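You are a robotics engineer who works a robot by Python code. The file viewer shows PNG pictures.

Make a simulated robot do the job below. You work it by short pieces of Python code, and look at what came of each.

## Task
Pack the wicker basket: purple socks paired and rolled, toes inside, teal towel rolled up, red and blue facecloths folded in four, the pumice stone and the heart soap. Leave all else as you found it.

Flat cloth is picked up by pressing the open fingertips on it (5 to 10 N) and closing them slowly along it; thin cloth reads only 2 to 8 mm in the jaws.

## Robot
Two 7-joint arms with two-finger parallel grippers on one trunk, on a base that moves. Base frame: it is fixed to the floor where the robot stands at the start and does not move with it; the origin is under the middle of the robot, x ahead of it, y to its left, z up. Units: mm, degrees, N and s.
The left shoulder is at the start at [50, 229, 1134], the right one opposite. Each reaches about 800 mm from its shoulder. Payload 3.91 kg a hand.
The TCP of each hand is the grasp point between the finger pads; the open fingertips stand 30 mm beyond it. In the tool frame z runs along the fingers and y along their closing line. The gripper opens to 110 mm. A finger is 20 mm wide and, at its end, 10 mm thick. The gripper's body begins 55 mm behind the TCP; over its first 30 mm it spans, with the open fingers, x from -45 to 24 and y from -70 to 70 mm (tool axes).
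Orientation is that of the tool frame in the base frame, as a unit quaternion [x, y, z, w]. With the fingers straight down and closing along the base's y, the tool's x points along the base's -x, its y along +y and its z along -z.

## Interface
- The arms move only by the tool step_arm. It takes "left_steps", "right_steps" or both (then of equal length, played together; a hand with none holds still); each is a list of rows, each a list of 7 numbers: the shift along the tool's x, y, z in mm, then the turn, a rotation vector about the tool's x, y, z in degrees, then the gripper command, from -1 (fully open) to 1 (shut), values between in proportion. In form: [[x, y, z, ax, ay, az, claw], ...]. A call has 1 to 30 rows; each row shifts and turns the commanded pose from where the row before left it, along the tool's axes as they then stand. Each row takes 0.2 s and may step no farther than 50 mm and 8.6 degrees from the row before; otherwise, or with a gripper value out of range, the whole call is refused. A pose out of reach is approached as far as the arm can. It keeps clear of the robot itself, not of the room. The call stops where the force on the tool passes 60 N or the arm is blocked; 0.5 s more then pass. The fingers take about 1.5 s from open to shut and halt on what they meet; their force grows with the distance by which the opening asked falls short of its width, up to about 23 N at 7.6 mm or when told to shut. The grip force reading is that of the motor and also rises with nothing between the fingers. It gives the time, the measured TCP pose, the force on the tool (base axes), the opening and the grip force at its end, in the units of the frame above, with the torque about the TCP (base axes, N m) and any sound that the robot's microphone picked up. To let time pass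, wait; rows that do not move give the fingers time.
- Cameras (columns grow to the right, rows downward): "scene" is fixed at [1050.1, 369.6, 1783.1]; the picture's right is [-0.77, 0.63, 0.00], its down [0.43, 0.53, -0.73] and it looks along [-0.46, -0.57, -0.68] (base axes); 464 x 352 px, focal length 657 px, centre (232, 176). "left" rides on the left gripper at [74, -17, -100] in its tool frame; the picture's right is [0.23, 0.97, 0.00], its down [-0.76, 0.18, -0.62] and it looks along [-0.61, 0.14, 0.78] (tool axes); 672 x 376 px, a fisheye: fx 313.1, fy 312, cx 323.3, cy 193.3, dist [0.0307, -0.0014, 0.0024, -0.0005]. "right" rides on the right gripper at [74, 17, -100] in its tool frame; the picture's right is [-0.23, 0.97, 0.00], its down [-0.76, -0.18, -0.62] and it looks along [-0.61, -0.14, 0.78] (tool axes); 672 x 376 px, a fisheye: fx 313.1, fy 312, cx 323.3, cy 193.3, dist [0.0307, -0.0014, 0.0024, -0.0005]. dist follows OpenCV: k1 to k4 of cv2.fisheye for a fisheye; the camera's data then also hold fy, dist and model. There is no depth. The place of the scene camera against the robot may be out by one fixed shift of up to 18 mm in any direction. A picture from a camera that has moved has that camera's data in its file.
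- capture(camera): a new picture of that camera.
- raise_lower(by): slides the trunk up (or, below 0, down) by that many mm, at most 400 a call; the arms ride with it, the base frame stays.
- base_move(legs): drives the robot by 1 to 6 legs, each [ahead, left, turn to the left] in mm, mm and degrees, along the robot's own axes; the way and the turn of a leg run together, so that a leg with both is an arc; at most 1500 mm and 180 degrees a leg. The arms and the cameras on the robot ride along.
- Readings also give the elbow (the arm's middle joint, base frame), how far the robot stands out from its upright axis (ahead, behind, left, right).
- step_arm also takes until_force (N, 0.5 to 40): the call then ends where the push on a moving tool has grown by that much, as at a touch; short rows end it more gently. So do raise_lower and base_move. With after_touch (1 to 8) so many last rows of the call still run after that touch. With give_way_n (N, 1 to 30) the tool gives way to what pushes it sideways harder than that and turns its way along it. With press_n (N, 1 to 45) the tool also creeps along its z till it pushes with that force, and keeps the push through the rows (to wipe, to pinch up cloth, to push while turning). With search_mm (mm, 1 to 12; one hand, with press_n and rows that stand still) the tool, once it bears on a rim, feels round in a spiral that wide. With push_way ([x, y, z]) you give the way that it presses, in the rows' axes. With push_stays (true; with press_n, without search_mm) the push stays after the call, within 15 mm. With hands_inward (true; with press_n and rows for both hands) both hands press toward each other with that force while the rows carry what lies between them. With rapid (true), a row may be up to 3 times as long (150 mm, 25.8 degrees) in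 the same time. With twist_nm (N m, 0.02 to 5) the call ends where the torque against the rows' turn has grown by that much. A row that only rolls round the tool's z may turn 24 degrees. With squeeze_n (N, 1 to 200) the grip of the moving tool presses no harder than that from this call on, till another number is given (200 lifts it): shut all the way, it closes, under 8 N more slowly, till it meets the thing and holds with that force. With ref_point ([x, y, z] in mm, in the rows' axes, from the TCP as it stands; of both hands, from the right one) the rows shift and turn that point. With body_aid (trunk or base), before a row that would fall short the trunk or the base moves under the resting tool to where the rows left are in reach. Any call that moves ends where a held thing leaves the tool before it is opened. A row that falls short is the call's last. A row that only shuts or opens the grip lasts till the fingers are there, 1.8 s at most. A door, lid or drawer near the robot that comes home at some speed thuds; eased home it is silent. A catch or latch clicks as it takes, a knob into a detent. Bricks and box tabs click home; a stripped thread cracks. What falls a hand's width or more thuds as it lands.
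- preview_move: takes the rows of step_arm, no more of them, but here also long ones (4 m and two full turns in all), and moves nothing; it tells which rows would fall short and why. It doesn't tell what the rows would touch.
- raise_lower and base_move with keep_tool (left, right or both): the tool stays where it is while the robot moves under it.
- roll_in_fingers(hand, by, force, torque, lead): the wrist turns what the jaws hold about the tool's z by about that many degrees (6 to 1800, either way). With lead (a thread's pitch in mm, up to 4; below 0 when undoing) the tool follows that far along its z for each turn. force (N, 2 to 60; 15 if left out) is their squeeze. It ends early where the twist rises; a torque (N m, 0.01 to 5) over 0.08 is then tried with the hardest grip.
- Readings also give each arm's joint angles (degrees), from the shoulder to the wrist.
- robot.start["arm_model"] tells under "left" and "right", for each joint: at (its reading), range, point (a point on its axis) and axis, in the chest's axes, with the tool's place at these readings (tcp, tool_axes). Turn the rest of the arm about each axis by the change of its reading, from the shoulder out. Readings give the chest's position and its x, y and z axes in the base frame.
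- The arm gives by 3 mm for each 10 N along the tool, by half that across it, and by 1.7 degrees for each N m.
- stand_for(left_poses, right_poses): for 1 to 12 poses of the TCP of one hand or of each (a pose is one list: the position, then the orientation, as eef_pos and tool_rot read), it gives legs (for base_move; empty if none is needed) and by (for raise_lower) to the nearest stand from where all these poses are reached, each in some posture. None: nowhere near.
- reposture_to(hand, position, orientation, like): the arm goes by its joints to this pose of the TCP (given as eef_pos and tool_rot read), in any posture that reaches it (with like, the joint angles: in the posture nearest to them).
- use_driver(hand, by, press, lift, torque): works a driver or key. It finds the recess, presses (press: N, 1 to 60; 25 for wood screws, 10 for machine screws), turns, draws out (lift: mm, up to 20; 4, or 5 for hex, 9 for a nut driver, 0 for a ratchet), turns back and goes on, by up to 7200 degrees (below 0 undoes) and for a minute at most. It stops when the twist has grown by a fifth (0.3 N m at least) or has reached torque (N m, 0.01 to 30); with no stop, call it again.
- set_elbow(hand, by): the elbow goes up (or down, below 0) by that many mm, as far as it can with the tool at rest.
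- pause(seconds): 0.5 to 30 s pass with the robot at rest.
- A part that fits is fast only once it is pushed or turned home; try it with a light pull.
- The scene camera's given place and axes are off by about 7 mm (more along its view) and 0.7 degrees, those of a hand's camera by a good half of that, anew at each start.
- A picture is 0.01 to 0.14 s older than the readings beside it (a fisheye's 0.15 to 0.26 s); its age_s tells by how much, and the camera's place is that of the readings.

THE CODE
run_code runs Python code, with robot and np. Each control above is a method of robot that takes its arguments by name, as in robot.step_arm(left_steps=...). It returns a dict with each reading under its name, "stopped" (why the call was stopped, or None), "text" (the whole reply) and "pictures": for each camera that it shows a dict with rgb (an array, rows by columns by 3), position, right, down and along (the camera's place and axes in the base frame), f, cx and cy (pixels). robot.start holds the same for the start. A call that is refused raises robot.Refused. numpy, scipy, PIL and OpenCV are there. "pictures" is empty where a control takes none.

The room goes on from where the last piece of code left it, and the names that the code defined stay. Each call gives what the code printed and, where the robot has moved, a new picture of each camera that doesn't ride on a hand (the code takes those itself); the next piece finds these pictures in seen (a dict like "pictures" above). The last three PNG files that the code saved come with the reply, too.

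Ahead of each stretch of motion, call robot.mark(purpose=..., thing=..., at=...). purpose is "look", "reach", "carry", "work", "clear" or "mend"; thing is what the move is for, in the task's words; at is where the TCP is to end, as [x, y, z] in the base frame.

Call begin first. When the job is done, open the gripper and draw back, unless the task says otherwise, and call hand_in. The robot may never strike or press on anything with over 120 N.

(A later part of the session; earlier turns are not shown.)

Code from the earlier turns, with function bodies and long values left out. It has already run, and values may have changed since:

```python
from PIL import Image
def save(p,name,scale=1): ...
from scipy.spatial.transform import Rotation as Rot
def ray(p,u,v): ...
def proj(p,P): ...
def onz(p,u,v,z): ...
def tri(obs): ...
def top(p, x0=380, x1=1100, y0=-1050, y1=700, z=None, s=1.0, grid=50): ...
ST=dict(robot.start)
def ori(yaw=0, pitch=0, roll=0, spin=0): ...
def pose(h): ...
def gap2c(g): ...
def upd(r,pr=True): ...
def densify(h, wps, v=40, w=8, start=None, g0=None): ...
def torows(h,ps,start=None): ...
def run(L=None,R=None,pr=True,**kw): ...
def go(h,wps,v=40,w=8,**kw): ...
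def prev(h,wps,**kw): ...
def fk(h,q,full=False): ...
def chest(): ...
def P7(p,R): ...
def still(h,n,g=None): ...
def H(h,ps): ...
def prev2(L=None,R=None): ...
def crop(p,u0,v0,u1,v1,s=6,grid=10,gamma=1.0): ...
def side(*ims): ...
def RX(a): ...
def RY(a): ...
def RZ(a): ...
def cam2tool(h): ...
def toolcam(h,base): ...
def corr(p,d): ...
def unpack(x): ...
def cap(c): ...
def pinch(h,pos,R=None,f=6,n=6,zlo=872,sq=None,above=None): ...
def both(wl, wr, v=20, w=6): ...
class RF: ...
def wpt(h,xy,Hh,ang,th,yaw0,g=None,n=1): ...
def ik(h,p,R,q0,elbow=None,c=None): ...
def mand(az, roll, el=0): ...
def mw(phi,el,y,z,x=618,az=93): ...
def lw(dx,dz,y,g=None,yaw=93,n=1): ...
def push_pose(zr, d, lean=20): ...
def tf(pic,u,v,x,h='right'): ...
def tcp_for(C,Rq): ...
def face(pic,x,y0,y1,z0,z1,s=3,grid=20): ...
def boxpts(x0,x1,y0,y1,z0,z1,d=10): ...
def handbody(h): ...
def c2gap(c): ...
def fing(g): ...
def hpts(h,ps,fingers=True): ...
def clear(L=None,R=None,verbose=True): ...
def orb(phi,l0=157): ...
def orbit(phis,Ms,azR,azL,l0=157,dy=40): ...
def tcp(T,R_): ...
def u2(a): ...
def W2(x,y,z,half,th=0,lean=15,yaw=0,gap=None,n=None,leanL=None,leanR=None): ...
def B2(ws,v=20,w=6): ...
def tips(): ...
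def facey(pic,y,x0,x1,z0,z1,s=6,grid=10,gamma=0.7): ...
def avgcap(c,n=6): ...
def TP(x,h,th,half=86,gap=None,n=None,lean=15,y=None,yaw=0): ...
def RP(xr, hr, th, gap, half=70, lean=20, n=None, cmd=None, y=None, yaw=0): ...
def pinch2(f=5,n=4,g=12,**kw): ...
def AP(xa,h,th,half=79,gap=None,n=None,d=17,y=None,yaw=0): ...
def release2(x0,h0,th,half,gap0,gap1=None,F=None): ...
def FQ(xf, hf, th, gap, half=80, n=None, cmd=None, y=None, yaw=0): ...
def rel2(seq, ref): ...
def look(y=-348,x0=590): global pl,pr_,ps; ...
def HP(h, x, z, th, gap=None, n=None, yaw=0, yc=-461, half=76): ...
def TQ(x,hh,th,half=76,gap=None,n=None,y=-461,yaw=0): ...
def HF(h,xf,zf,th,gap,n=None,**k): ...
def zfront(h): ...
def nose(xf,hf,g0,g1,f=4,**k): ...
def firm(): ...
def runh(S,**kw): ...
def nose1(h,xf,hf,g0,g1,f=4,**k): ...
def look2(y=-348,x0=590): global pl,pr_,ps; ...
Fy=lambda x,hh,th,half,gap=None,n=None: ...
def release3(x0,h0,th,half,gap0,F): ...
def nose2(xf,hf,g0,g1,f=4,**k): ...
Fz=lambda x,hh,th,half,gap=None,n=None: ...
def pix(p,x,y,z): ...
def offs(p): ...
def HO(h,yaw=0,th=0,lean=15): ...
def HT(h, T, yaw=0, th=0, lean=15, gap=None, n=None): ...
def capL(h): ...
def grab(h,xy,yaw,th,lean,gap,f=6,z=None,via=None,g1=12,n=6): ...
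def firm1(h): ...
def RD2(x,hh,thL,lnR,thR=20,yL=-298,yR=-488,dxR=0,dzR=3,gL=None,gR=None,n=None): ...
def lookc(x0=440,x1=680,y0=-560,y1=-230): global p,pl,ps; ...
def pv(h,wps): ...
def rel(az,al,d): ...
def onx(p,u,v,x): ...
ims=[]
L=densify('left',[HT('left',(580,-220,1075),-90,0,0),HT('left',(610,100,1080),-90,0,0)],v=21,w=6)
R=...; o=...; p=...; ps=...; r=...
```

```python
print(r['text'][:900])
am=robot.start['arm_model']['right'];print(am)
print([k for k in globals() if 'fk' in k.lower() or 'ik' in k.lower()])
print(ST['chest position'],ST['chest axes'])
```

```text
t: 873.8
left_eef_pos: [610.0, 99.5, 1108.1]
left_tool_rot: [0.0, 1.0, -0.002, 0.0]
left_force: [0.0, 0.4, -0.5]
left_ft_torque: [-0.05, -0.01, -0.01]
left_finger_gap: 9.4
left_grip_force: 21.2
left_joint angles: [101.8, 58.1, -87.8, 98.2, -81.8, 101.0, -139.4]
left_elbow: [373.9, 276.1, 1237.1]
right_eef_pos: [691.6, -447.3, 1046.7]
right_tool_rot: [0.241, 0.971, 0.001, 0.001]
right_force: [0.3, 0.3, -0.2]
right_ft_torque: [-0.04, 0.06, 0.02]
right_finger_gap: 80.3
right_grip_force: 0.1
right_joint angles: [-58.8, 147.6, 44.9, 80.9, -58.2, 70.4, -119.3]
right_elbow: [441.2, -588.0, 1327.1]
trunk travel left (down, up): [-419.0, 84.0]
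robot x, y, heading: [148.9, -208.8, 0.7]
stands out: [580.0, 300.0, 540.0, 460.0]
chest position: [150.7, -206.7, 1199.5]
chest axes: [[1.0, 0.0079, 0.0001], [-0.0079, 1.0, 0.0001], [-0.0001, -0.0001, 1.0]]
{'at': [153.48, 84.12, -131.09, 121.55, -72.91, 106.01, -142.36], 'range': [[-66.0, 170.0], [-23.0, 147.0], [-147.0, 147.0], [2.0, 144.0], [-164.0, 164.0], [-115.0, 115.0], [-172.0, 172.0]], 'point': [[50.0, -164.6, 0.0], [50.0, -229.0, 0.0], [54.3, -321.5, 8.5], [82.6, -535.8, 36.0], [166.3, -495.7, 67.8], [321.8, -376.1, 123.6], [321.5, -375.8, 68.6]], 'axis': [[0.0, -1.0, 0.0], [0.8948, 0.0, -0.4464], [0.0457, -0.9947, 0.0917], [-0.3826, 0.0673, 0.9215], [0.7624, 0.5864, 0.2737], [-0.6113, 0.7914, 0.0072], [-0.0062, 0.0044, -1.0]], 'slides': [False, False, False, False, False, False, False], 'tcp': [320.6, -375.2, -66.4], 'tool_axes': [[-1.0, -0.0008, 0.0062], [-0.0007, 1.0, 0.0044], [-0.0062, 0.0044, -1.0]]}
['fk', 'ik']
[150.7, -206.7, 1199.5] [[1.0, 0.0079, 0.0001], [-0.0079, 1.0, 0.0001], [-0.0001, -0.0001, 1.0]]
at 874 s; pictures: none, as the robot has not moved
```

```python
from scipy.optimize import least_squares
def FK(h,q,chest=None):
    am=robot.start['arm_model'][h];P_=np.array(am['tcp'],float);R_=np.array(am['tool_axes'],float).T
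    E=np.array(am['point'][3],float)
    for i in range(6,-1,-1):
        Rq=Rot.from_rotvec(np.radians(q[i]-am['at'][i])*np.array(am['axis'][i])).as_matrix();c=np.array(am['point'][i],float)
        P_=c+Rq@(P_-c);R_=Rq@R_
        if i<3:E=c+Rq@(E-c)
    A=np.array(ST['chest axes']).T;c=np.array(ST['chest position'] if chest is None else chest)
    return c+A@P_,Rot.from_matrix(A@R_),c+A@E
def IK(h,P_,R_,q0,chest=None,wq=0.02):
    rg=np.array(robot.start['arm_model'][h]['range']);q0=np.clip(q0,rg[:,0]+3.1,rg[:,1]-3.1)
    def f(q):
        a,b,_=FK(h,q,chest);return np.r_[a-P_,np.degrees((b*R_.inv()).as_rotvec())*4,wq*(q-q0)]
    s=least_squares(f,q0,bounds=(rg[:,0]+3,rg[:,1]-3));return s.x,np.linalg.norm(s.fun[:6])
q=np.array(ST['right_joint angles']);print(FK('right',q)[0],pose('right')[0])
for name,w in [('here',HT('right',(690,-440,1010),62,0,0)),('over',HT('right',(745,-345,960),58,0,0)),('at',HT('right',(752,-337,858),58,0,0))]:
    for q0 in ([80,30,-75,60,-80,80,-100],[100,30,-120,70,-60,70,-120],[60,60,-50,60,-90,80,-100],[20,80,0,60,-90,80,-100],[-30,130,30,60,-70,70,-120]):
        qs,e=IK('right',w[0],w[1],np.array(q0,float))
        path=np.array([FK('right',q+(qs-q)*a)[0] for a in np.linspace(0,1,21)]);line=np.linspace(path[0],path[-1],21)
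        print(name,qs.round(),round(e,1),'dev',np.linalg.norm(path-line,axis=1).max().round(),'minz',path[:,2].min().round(),'elbow',FK('right',qs)[2].round())
```

```text
[ 691.13529686 -447.01222791 1046.27750145] [ 691.6 -447.3 1046.7]
here [  90.   41.  -83.   81.  -91.   97. -112.] 0.0 dev 387.0 minz 954.0 elbow [ 450. -623. 1201.]
here [ 115.   37. -123.   81.  -67.   77. -116.] 0.0 dev 381.0 minz 932.0 elbow [ 444. -605. 1297.]
here [  79.   39.  -65.   81. -102.  106. -113.] 0.0 dev 390.0 minz 956.0 elbow [ 454. -614. 1159.]
here [  72.   36.  -54.   81. -110.  112. -115.] 0.0 dev 393.0 minz 955.0 elbow [ 456. -601. 1130.]
here [ -63.  144.   53.   81.  -65.   74. -117.] 2.4 dev 1.0 minz 1046.0 elbow [ 441. -603. 1307.]
over [  87.   21.  -87.   59.  -93.   90. -109.] 0.0 dev 464.0 minz 862.0 elbow [ 500. -524. 1186.]
over [ 104.   17. -122.   59.  -64.   74. -113.] 0.0 dev 446.0 minz 846.0 elbow [ 499. -505. 1260.]
over [  79.   19.  -71.   59. -107.   98. -111.] 0.0 dev 474.0 minz 864.0 elbow [ 498. -517. 1151.]
over [  71.   15.  -51.   59. -125.  107. -115.] 0.0 dev 488.0 minz 860.0 elbow [ 494. -496. 1110.]
over [ -63.  144.   51.   91.  -68.   56. -104.] 90.3 dev 4.0 minz 1021.0 elbow [ 441. -603. 1306.]
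at [  78.   16.  -90.   49.  -96.   80. -113.] 0.0 dev 496.0 minz 778.0 elbow [ 501. -497. 1138.]
at [  92.   12. -124.   49.  -66.   66. -115.] 0.0 dev 478.0 minz 760.0 elbow [ 510. -479. 1197.]
at [  71.   15.  -74.   49. -111.   87. -115.] 0.0 dev 508.0 minz 781.0 elbow [ 494. -493. 1108.]
at [  63.   11.  -52.   49. -131.   95. -119.] 0.0 dev 523.0 minz 780.0 elbow [ 483. -475. 1073.]
at [ -63.  144.   39.   96.  -70.   40. -103.] 136.7 dev 9.0 minz 959.0 elbow [ 441. -605. 1303.]
at 874 s; pictures: none, as the robot has not moved
```

```python
res=[]
for x in (500,540,580,620):
  for y in (-480,-540,-600,-660):
    for z in (1010,1060):
      w=HT('right',(x,y,z),62,0,0)
      for q0 in ([80,60,-75,100,-80,90,-100],[40,70,-40,100,-90,90,-110]):
        qs,e=IK('right',w[0],w[1],np.array(q0,float))
        if e>1: continue
        path=np.array([FK('right',q+(qs-q)*a)[0] for a in np.linspace(0,1,15)])
        u=(path[-1]-path[0]);t=np.clip((path-path[0])@u/(u@u),0,1);dev=np.linalg.norm(path-path[0]-t[:,None]*u,axis=1).max()
        res.append((round(dev),x,y,z,round(min(path[0,2],path[-1,2])-path[:,2].min()),qs.round().tolist()))
for a in sorted(res)[:25]:print(a)
```

```text
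(105, 500, -660, 1060, 0, [48.0, 90.0, -32.0, 109.0, -85.0, 105.0, -132.0])
(106, 540, -660, 1060, 0, [56.0, 79.0, -35.0, 101.0, -92.0, 112.0, -133.0])
(114, 500, -600, 1060, 0, [51.0, 83.0, -31.0, 116.0, -85.0, 110.0, -120.0])
(121, 540, -660, 1010, 0, [47.0, 82.0, -36.0, 103.0, -93.0, 102.0, -134.0])
(126, 500, -660, 1010, 0, [43.0, 93.0, -38.0, 111.0, -86.0, 94.0, -133.0])
(127, 500, -660, 1060, 0, [86.0, 90.0, -69.0, 109.0, -85.0, 105.0, -132.0])
(133, 500, -600, 1010, 0, [44.0, 86.0, -35.0, 118.0, -88.0, 99.0, -121.0])
(137, 540, -600, 1060, 0, [64.0, 76.0, -44.0, 108.0, -89.0, 112.0, -121.0])
(138, 540, -660, 1060, 0, [87.0, 83.0, -71.0, 101.0, -87.0, 106.0, -133.0])
(142, 540, -600, 1010, 3, [50.0, 76.0, -37.0, 110.0, -94.0, 106.0, -122.0])
(143, 500, -600, 1060, 0, [86.0, 86.0, -69.0, 116.0, -82.0, 105.0, -120.0])
(149, 580, -660, 1060, 0, [70.0, 73.0, -49.0, 92.0, -96.0, 112.0, -136.0])
(150, 580, -660, 1010, 6, [55.0, 72.0, -39.0, 94.0, -99.0, 107.0, -136.0])
(151, 500, -540, 1060, 0, [63.0, 75.0, -42.0, 122.0, -84.0, 112.0, -106.0])
(155, 500, -660, 1010, 0, [81.0, 92.0, -74.0, 111.0, -87.0, 96.0, -133.0])
(158, 540, -660, 1010, 6, [82.0, 85.0, -74.0, 103.0, -89.0, 97.0, -134.0])
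(159, 500, -540, 1010, 4, [49.0, 76.0, -37.0, 124.0, -90.0, 106.0, -108.0])
(161, 540, -600, 1060, 0, [87.0, 79.0, -71.0, 108.0, -85.0, 106.0, -122.0])
(165, 580, -660, 1060, 0, [89.0, 76.0, -73.0, 92.0, -90.0, 106.0, -135.0])
(167, 500, -600, 1010, 4, [81.0, 88.0, -74.0, 118.0, -87.0, 97.0, -121.0])
(174, 580, -600, 1060, 0, [73.0, 69.0, -52.0, 99.0, -93.0, 112.0, -124.0])
(175, 500, -540, 1060, 0, [88.0, 79.0, -70.0, 122.0, -81.0, 105.0, -107.0])
(175, 580, -600, 1010, 12, [56.0, 68.0, -41.0, 101.0, -99.0, 109.0, -125.0])
(177, 540, -600, 1010, 10, [82.0, 81.0, -74.0, 110.0, -89.0, 98.0, -122.0])
(178, 540, -540, 1060, 0, [71.0, 70.0, -51.0, 114.0, -87.0, 112.0, -109.0])
at 874 s; pictures: none, as the robot has not moved
```

```python
w=HT('right',(540,-600,1030),62,0,0)
qs,e=IK('right',w[0],w[1],np.array([50,76,-37,110,-94,106,-122.]));print(qs.round(),e)
path=np.array([FK('right',q+(qs-q)*a)[0] for a in np.linspace(0,1,9)]);print(path.round())
robot.mark(purpose='mend',thing='pumice stone',at=[float(v) for v in w[0]])
try:
    r=robot.reposture_to(hand='right',position=[float(v) for v in w[0]],orientation=[float(v) for v in w[1].as_quat()],like=[float(v) for v in qs]);upd(r)
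except robot.Refused as e: print('refused',e)
R=densify('right',[HT('right',(690,-410,975),60,0,0,78),HT('right',(742,-348,935),58,0,0,78),HT('right',(752,-337,905),58,0,0,78)],v=24,w=6)
o=clear(None,R)
if prev2(None,R):
    robot.mark(purpose='reach',thing='pumice stone',at=[754,-344,894])
    r=run(None,R+[R[-1]])
p=capL('right');ps=cap('scene');tips();print(ST['right_elbow'])
Image.fromarray(p['rgb']).resize((1344,752),Image.BICUBIC).save('a.png')
top(p,690,840,-530,-270,z=877,s=4,grid=20).save('b.png')
```

```text
[  53.   75.  -36.  110.  -93.  109. -122.] 0.0008782849612466272
[[ 691. -447. 1046.]
 [ 671. -557. 1103.]
 [ 626. -644. 1137.]
 [ 574. -702. 1144.]
 [ 531. -728. 1127.]
 [ 508. -726. 1099.]
 [ 506. -701. 1073.]
 [ 520. -658. 1060.]
 [ 542. -607. 1066.]]
t 878.8 stopped None
  left [ 610.    99.6 1108.1] F [-0.1, 0.1, -0.5] gap 9.4 gf 21.0 q [ 102   58  -88   98  -82  101 -139]
  right [ 541.6 -607.  1066. ] F [-0.1, 0.5, 0.0] gap 80.3 gf 0.1 q [  53   75  -37  110  -93  109 -122]
min hand-hand 298 (row 16), body over table L 312 R 139, basket 219 (row 0)
PREV every row is in reach
t 882.5 stopped None
  left [ 610.1   99.7 1108. ] F [-0.3, 0.2, -0.6] gap 9.4 gf 21.4 q [ 102   58  -88   98  -82  101 -139]
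  right [ 753.5 -342.6  941.8] F [0.4, 0.5, -0.2] gap 77.3 gf 0.0 q [  75   16  -72   54 -109   92 -113]
tips [ 610.1   99.6 1078. ] [ 751.6 -335.5  905.8] dist 488.8
[496.9, -502.1, 1127.0]
at 883 s; pictures: scene, a.png, b.png
```

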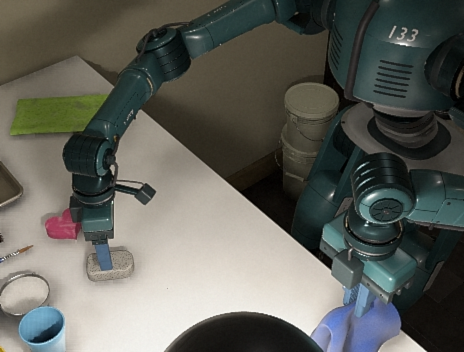

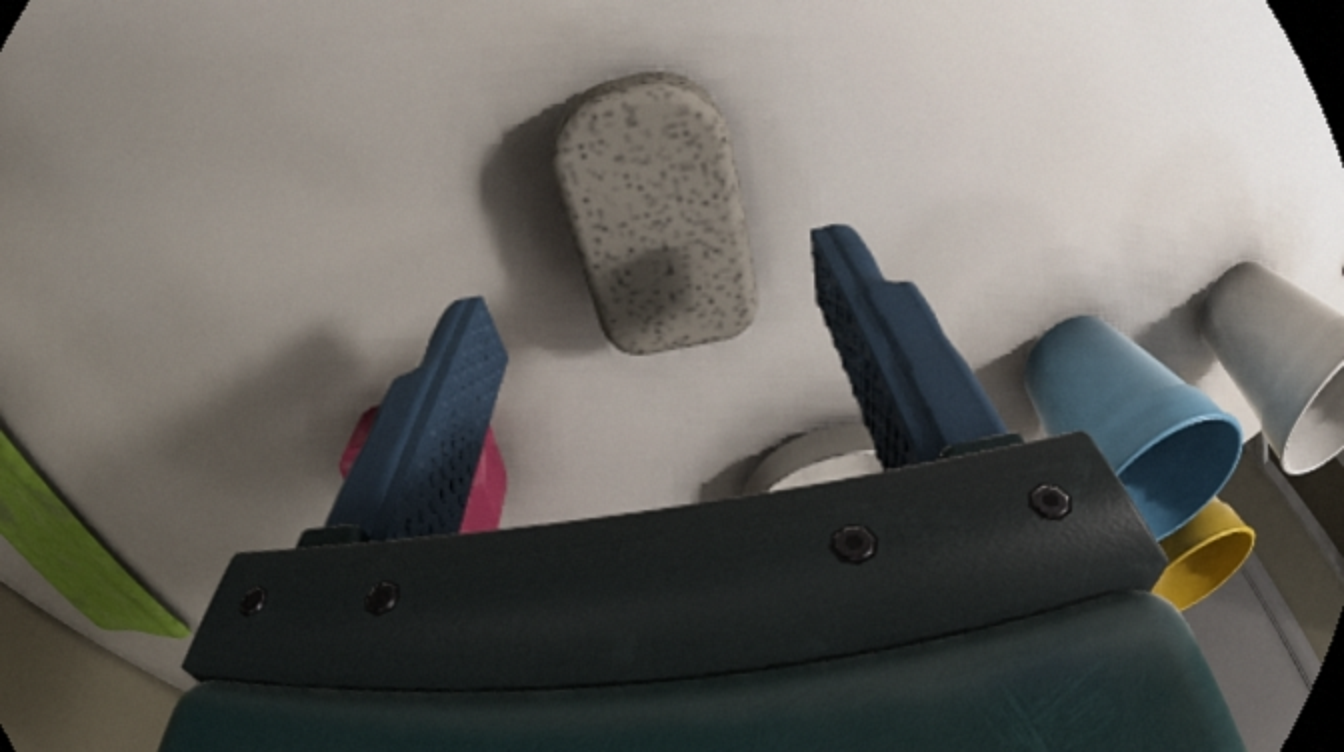

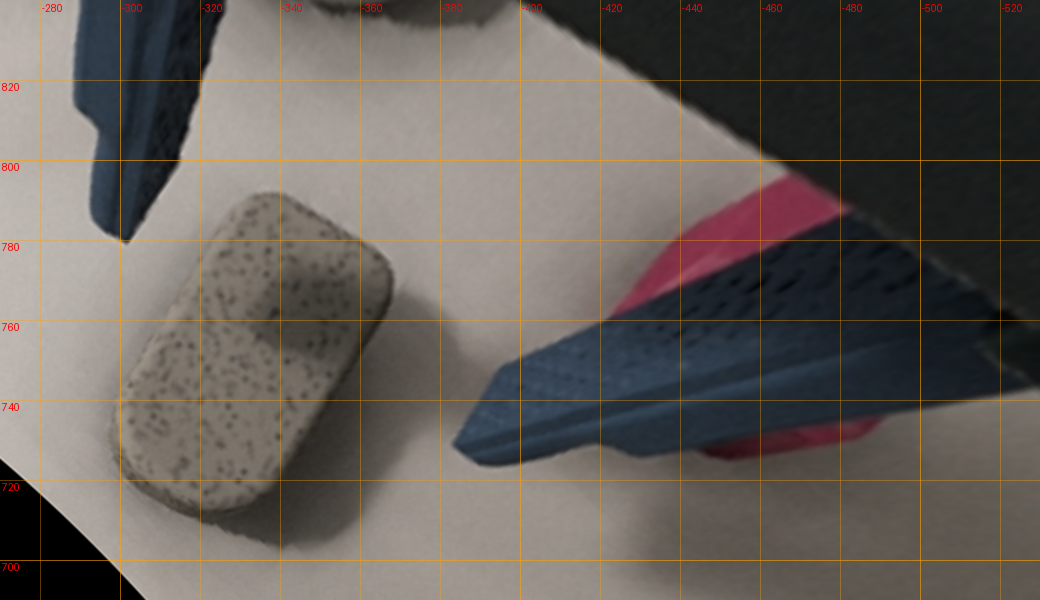

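```python
R=densify('right',[HT('right',(752,-333.5,875),58,0,0,70),HT('right',(752,-333.5,860),58,0,0,64,2)],v=14)
r=run(None,R+[R[-1]],pr=False);print(ST['right_force'],r['stopped'])
r=run(None,[(*pose('right'),1.0)],squeeze_n=14)
r=run(None,still('right',2))
p=capL('right');tips()
Image.fromarray(p['rgb']).save('a.png')
```

```text
[0.1, 0.1, 0.3] None
t 886.8 stopped None
  left [ 610.    99.5 1108.1] F [-0.2, 0.3, -0.5] gap 9.4 gf 21.0 q [ 102   58  -89   98  -82  100 -139]
  right [ 753.8 -340.5  896.3] F [-0.1, 0.1, 0.2] gap 49.5 gf 13.0 q [  71   14  -74   49 -111   86 -114]
t 887.3 stopped None
  left [ 610.    99.6 1108.1] F [0.0, 0.2, -0.5] gap 9.4 gf 20.6 q [ 102   58  -89   98  -82  100 -139]
  right [ 753.8 -340.5  896.3] F [0.0, 0.0, 0.2] gap 49.5 gf 12.4 q [  71   14  -74   49 -111   86 -114]
tips [ 610.    99.5 1078.1] [ 751.7 -333.5  860.3] dist 505.0
at 887 s; pictures: scene, a.png
```

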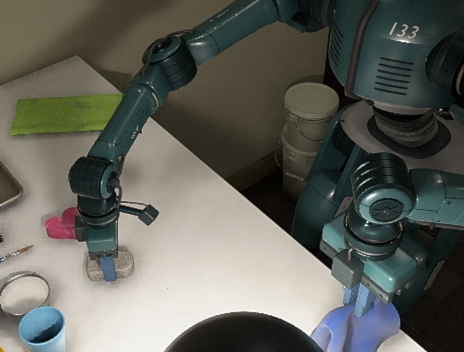

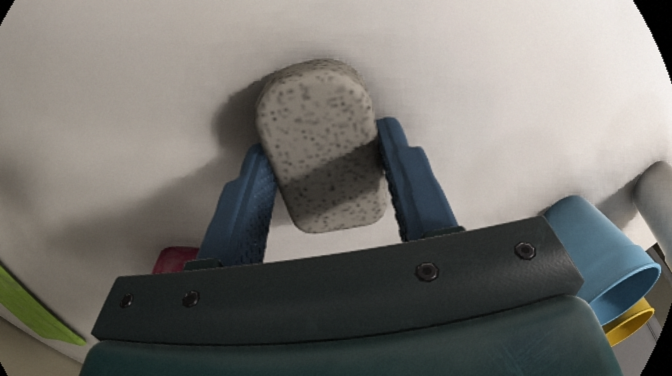

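```python
R=densify('right',[HT('right',(750,-334,895),58,0,0,None,3),HT('right',(715,-355,965),70,0,0),HT('right',(620,-410,1020),90,0,0)],v=22,w=6)
o=clear(None,R)
if prev2(None,R):
    robot.mark(purpose='carry',thing='pumice stone',at=[622,-417,1056])
    r=run(None,R)
    if not r['stopped']:
        robot.mark(purpose='carry',thing='blue facecloth',at=[628,686,1108])
        r=robot.base_move(legs=[[24,587,-0.6]]);upd(r)
        print(ST['robot x, y, heading'],ST['chest position'],r['stopped'])
        robot.pause(seconds=0.8)
        pl=capL('left');p=capL('right');tips()
        Image.fromarray(pl['rgb']).resize((1344,752),Image.BICUBIC).save('a.png');Image.fromarray(p['rgb']).resize((1344,752),Image.BICUBIC).save('b.png')
        top(pl,430,730,250,760,z=880,s=2.5).save('c.png')
```

```text
min hand-hand 298 (row 2), body over table L 312 R 106, basket 219 (row 0)
PREV every row is in reach
t 890.5 stopped None
  left [ 610.1   99.7 1107.7] F [0.0, 0.4, -0.4] gap 9.4 gf 20.8 q [ 102   58  -89   99  -82  100 -139]
  right [ 621.4 -418.  1055.5] F [0.1, 0.1, -0.5] gap 49.5 gf 13.5 q [  81   45  -70  100  -94  104 -126]
t 896.4 stopped None
  left [ 632.   684.4 1108. ] F [0.0, 0.3, -0.6] gap 9.4 gf 21.1 q [ 102   58  -89   98  -82  100 -139]
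  right [ 641.5  166.7 1055.7] F [0.0, 0.4, -0.4] gap 49.5 gf 13.2 q [  81   45  -70  100  -94  104 -126]
[167.3, 380.4, -0.2] [171.6, 379.9, 1205.0] None
tips [ 632.   684.3 1078. ] [ 639.4  173.6 1019.7] dist 514.0
at 897 s; pictures: scene, a.png, b.png, c.png
```

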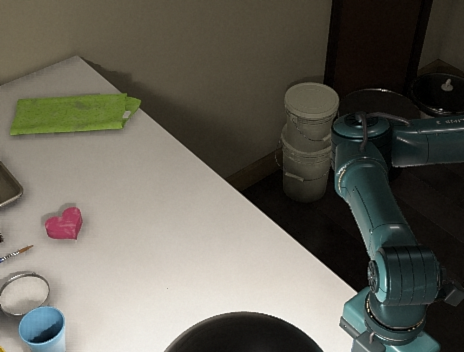

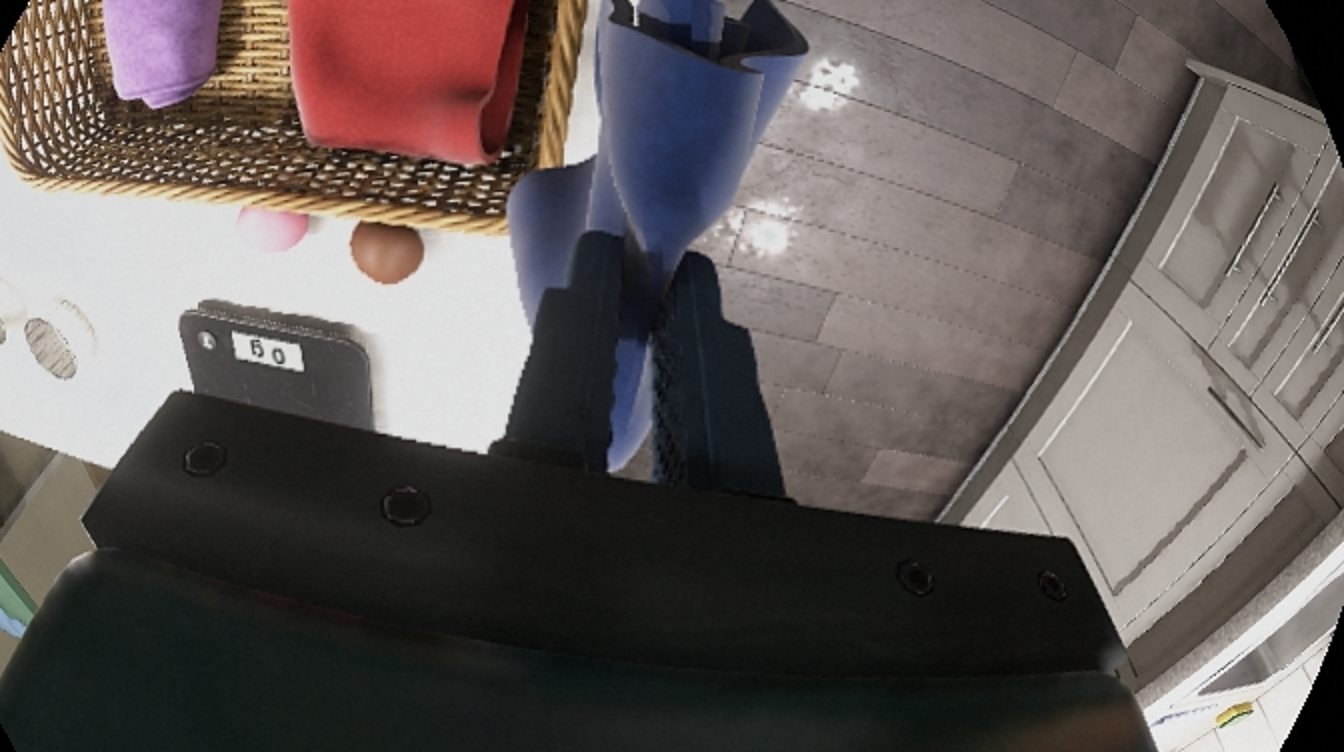

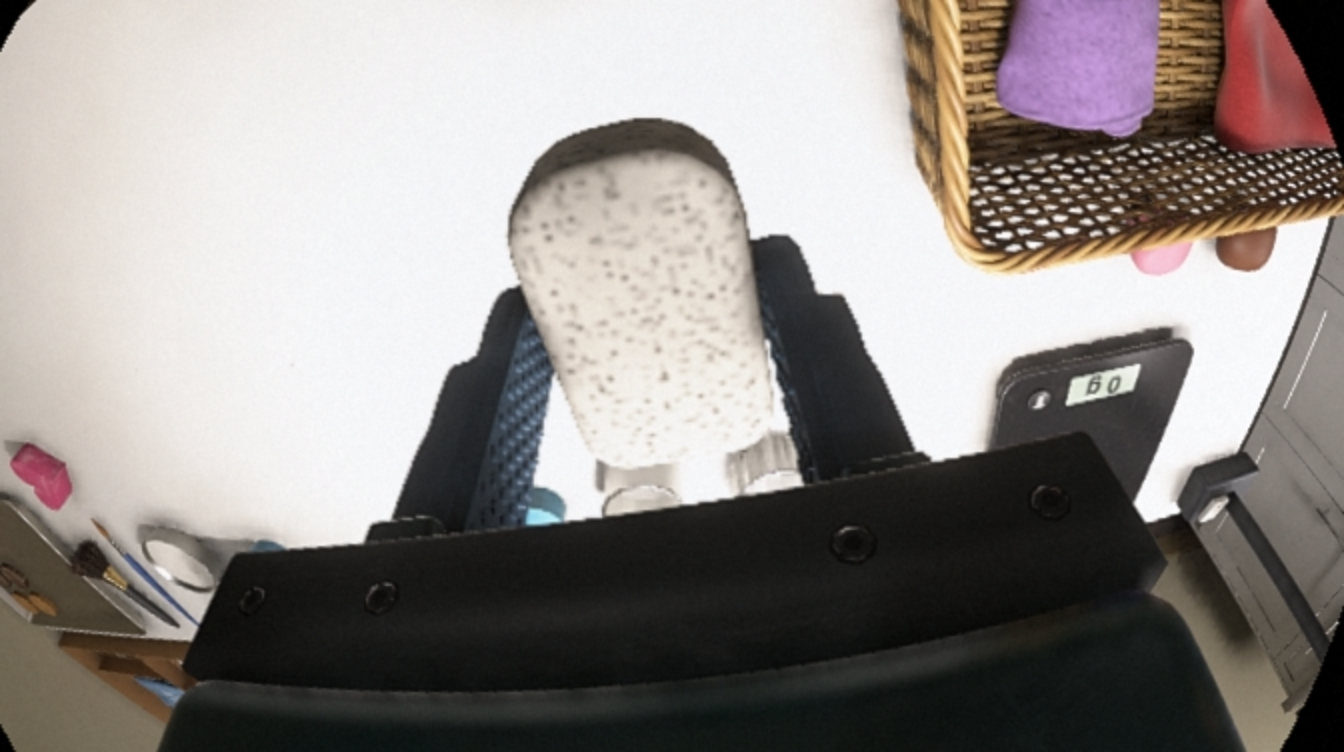

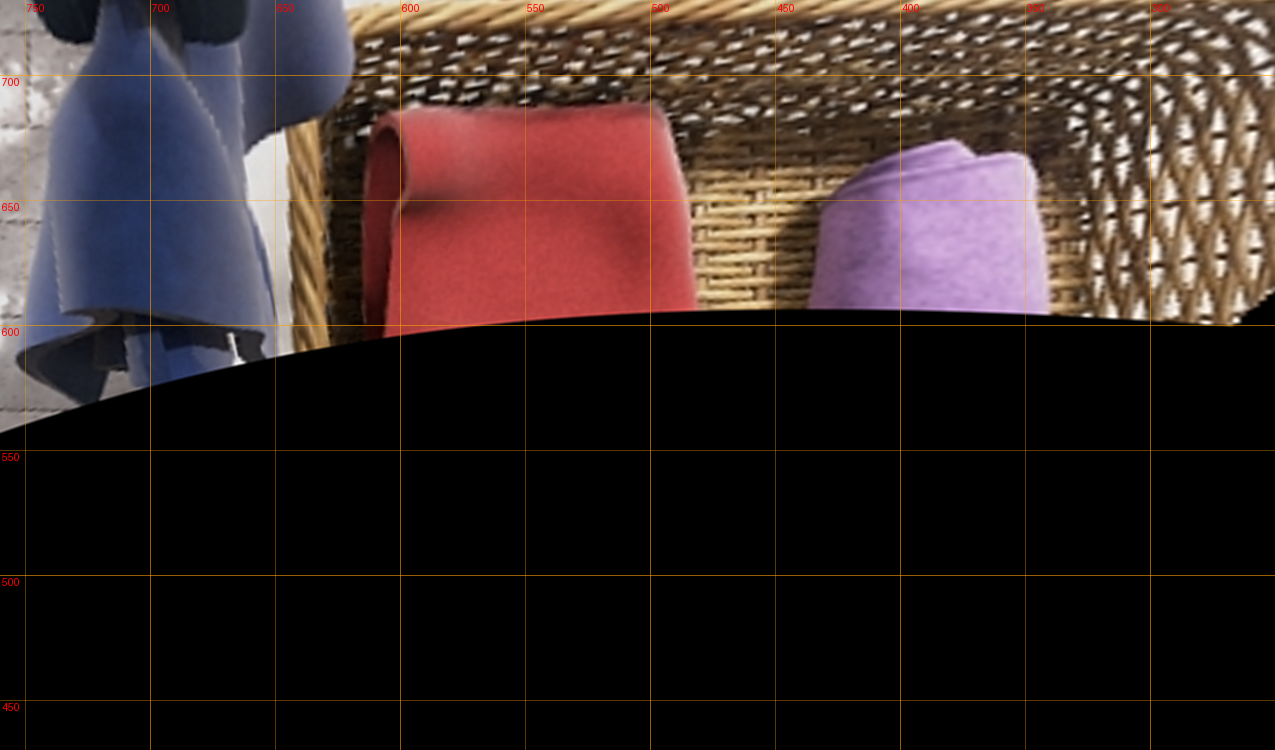

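```python
PATH=[(690,1028,0),(672,1003,-15),(630,987,-28),(580,966,-32),(548,940,-32)]
L=densify('left',[HT('left',(627,y,z),-90,th,0) for y,z,th in PATH],v=13,w=4)
print(len(L));o=clear(L,None)
if prev2(L):
    robot.mark(purpose='carry',thing='blue facecloth',at=[627,493,926])
    r=run(L+[L[-1]]*2)
    pl=capL('left');p=capL('right');tips()
    Image.fromarray(pl['rgb']).resize((1344,752),Image.BICUBIC).save('a.png');crop(p,470,0,672,150,s=5,gamma=.8).save('b.png')
    top(pl,430,730,400,700,z=895,s=2.5).save('c.png')
```

```text
21
min hand-hand 126 (row 20), body over table L 124 R 253, basket 37 (row 20)
PREV every row is in reach
t 904.7 stopped None
  left [626.5 531.8 965.6] F [0.0, 0.3, -0.6] gap 9.0 gf 19.7 q [  97   18 -114   93  -94   99 -107]
  right [ 641.3  166.8 1055.9] F [-0.1, 0.5, -0.4] gap 49.5 gf 12.9 q [  81   45  -70  100  -94  104 -126]
tips [626.5 547.7 940.2] [ 639.2  173.7 1019.9] dist 382.6
at 905 s; pictures: scene, a.png, b.png, c.png
```

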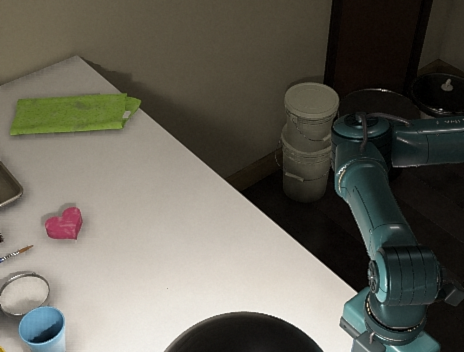

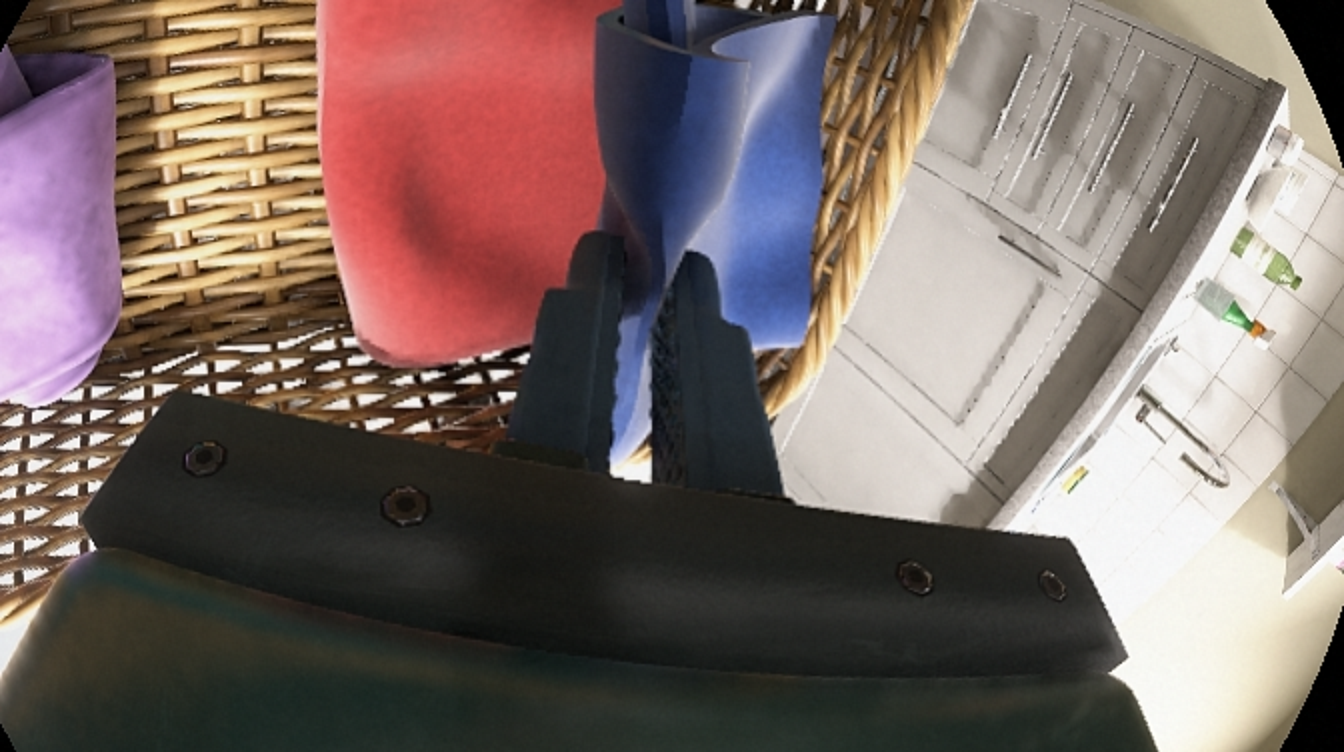

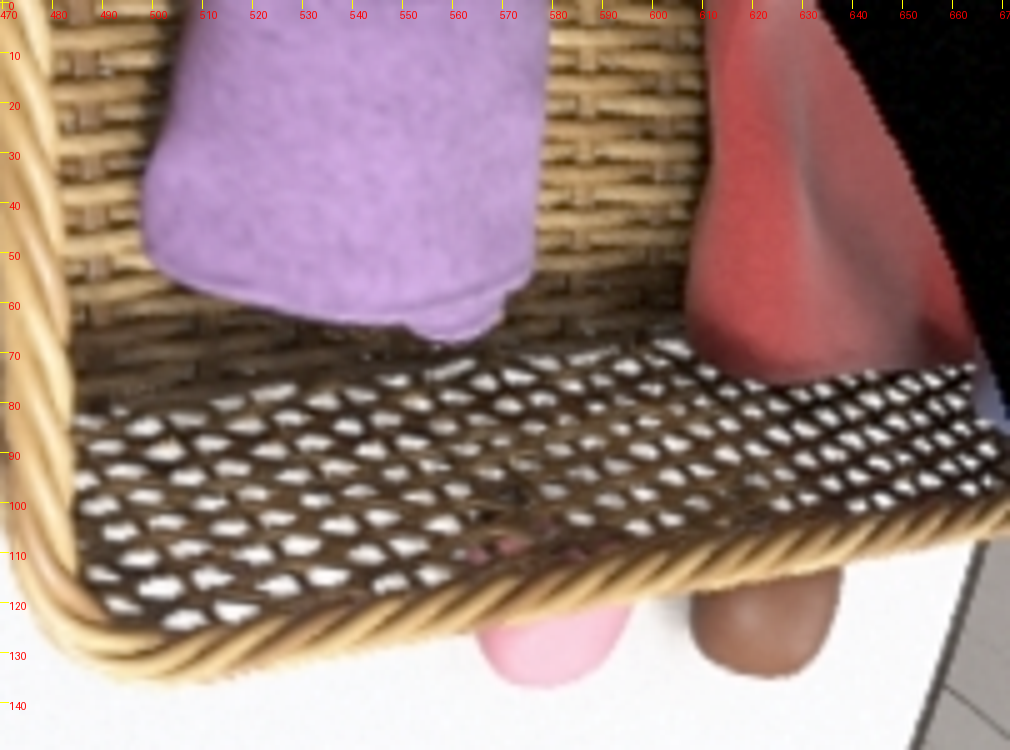

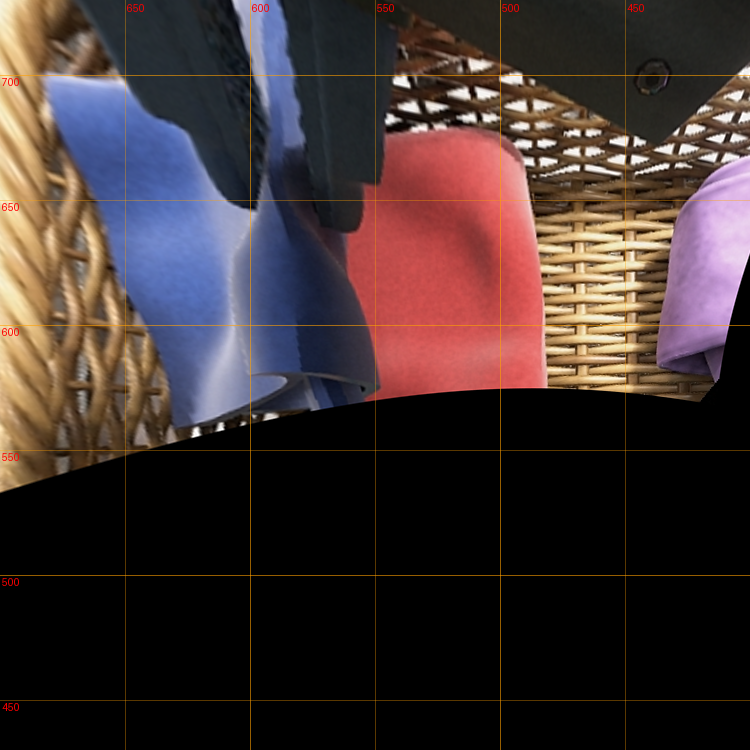

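```python
PATH=[(526,914,-31),(507,899,-30)]
L=densify('left',[HT('left',(626,y,z),-90,th,0) for y,z,th in PATH],v=9,w=4)
print(len(L));o=clear(L,None)
if prev2(L):
    r=run(L+[L[-1]]*2)
    pl=capL('left');p=capL('right');tips()
    Image.fromarray(pl['rgb']).resize((1344,752),Image.BICUBIC).save('a.png');crop(p,470,0,672,150,s=5,gamma=.8).save('b.png')
    top(pl,430,730,400,700,z=895,s=2.5).save('c.png')
```

```text
7
min hand-hand 92 (row 6), body over table L 87 R 254, basket 14 (row 6)
PREV every row is in reach
t 906.6 stopped None
  left [625.6 492.3 924.9] F [0.2, 0.8, 0.1] gap 9.0 gf 19.4 q [  92   12 -114   87  -95   96 -105]
  right [ 641.3  166.7 1055.8] F [-0.1, 0.7, -0.5] gap 49.5 gf 13.1 q [  81   45  -70  100  -94  104 -126]
tips [625.7 507.4 899. ] [ 639.2  173.6 1019.8] dist 355.2
at 907 s; pictures: scene, a.png, b.png, c.png
```

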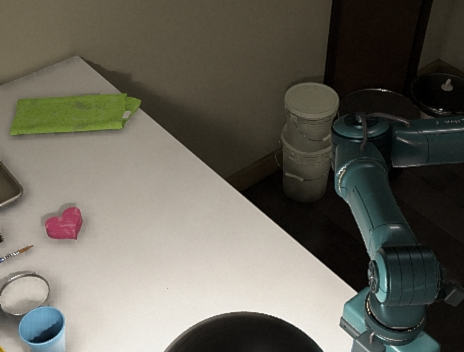

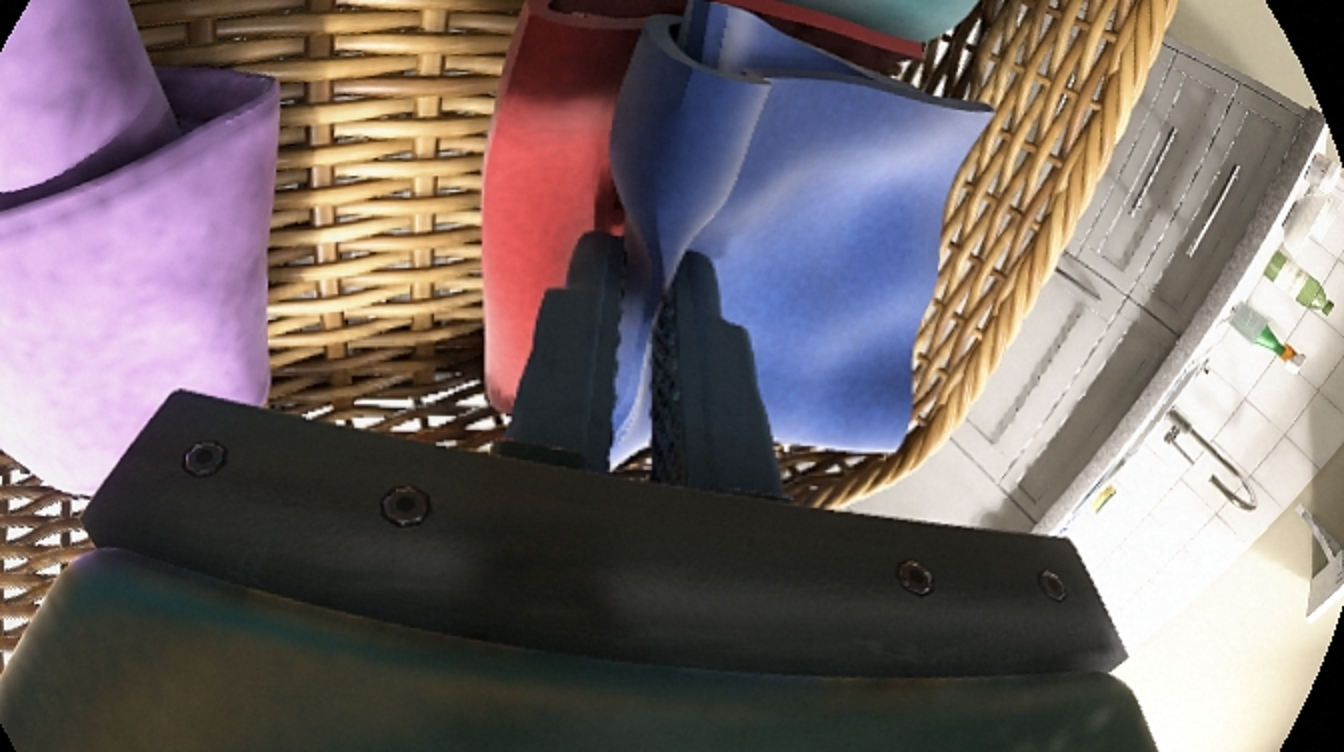

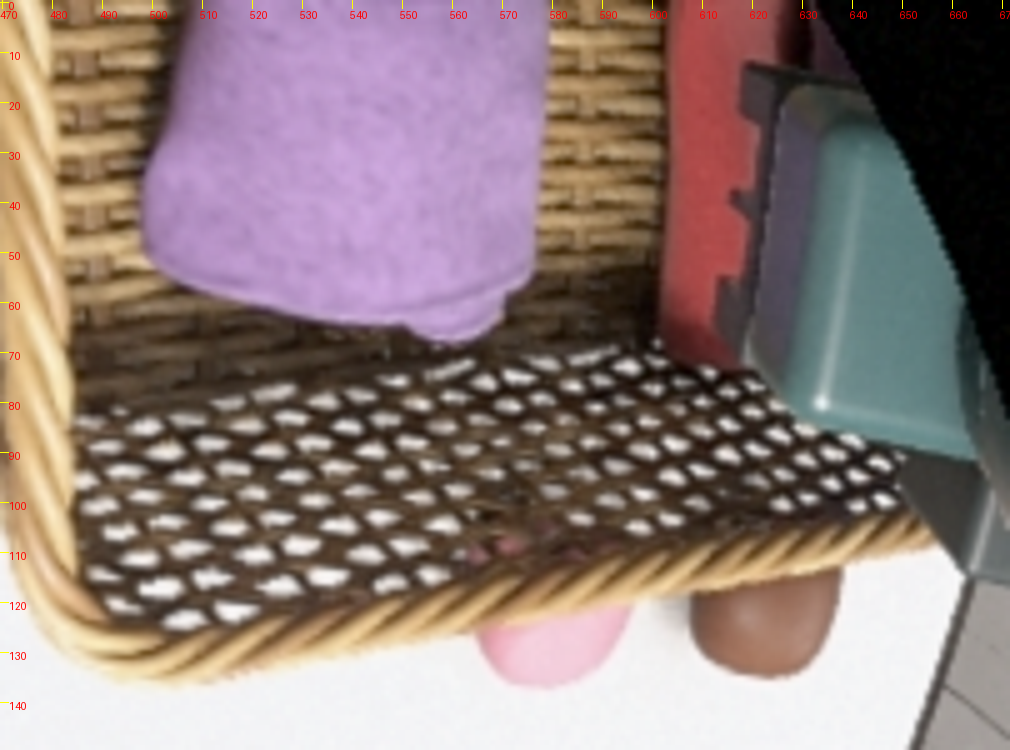

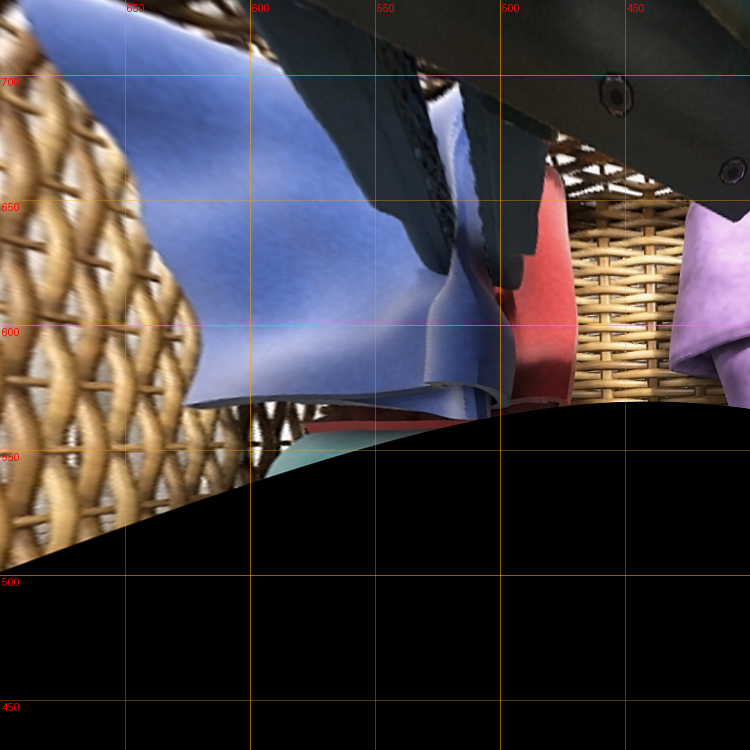

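```python
L=densify('left',[HT('left',(626,500,900),-90,-31,0)],v=5)
r=run(L,pr=False)
robot.mark(purpose='clear',thing='blue facecloth',at=[590,520,1080])
L=densify('left',[HT('left',(626,499,901),-90,-31,0,28,4),HT('left',(626,480,920),-90,-32,0,32),HT('left',(620,470,965),-90,-22,0,32),HT('left',(590,510,1030),-90,-5,0,32)],v=13,w=5)
o=clear(L,None)
if prev2(L):
    r=run(L+[L[-1]]*2)
    pl=capL('left');p=capL('right');tips()
    Image.fromarray(pl['rgb']).resize((1344,752),Image.BICUBIC).save('a.png');crop(p,470,0,672,150,s=5,gamma=.8).save('b.png')
    top(pl,430,730,280,700,z=900,s=2.5).save('c.png')
```

```text
min hand-hand 58 (row 6), body over table L 87 R 254, basket 14 (row 0)
PREV every row is in reach
t 912.2 stopped None
  left [ 589.7  507.2 1059.3] F [0.0, 0.4, -0.2] gap 32.0 gf 0.0 q [ 102   35  -96  108  -82   93 -107]
  right [ 641.4  166.5 1055.7] F [0.2, 0.3, -0.6] gap 49.5 gf 12.9 q [  81   45  -70  100  -94  104 -126]
tips [ 589.7  509.9 1029.4] [ 639.3  173.4 1019.7] dist 340.2
at 912 s; pictures: scene, a.png, b.png, c.png
```

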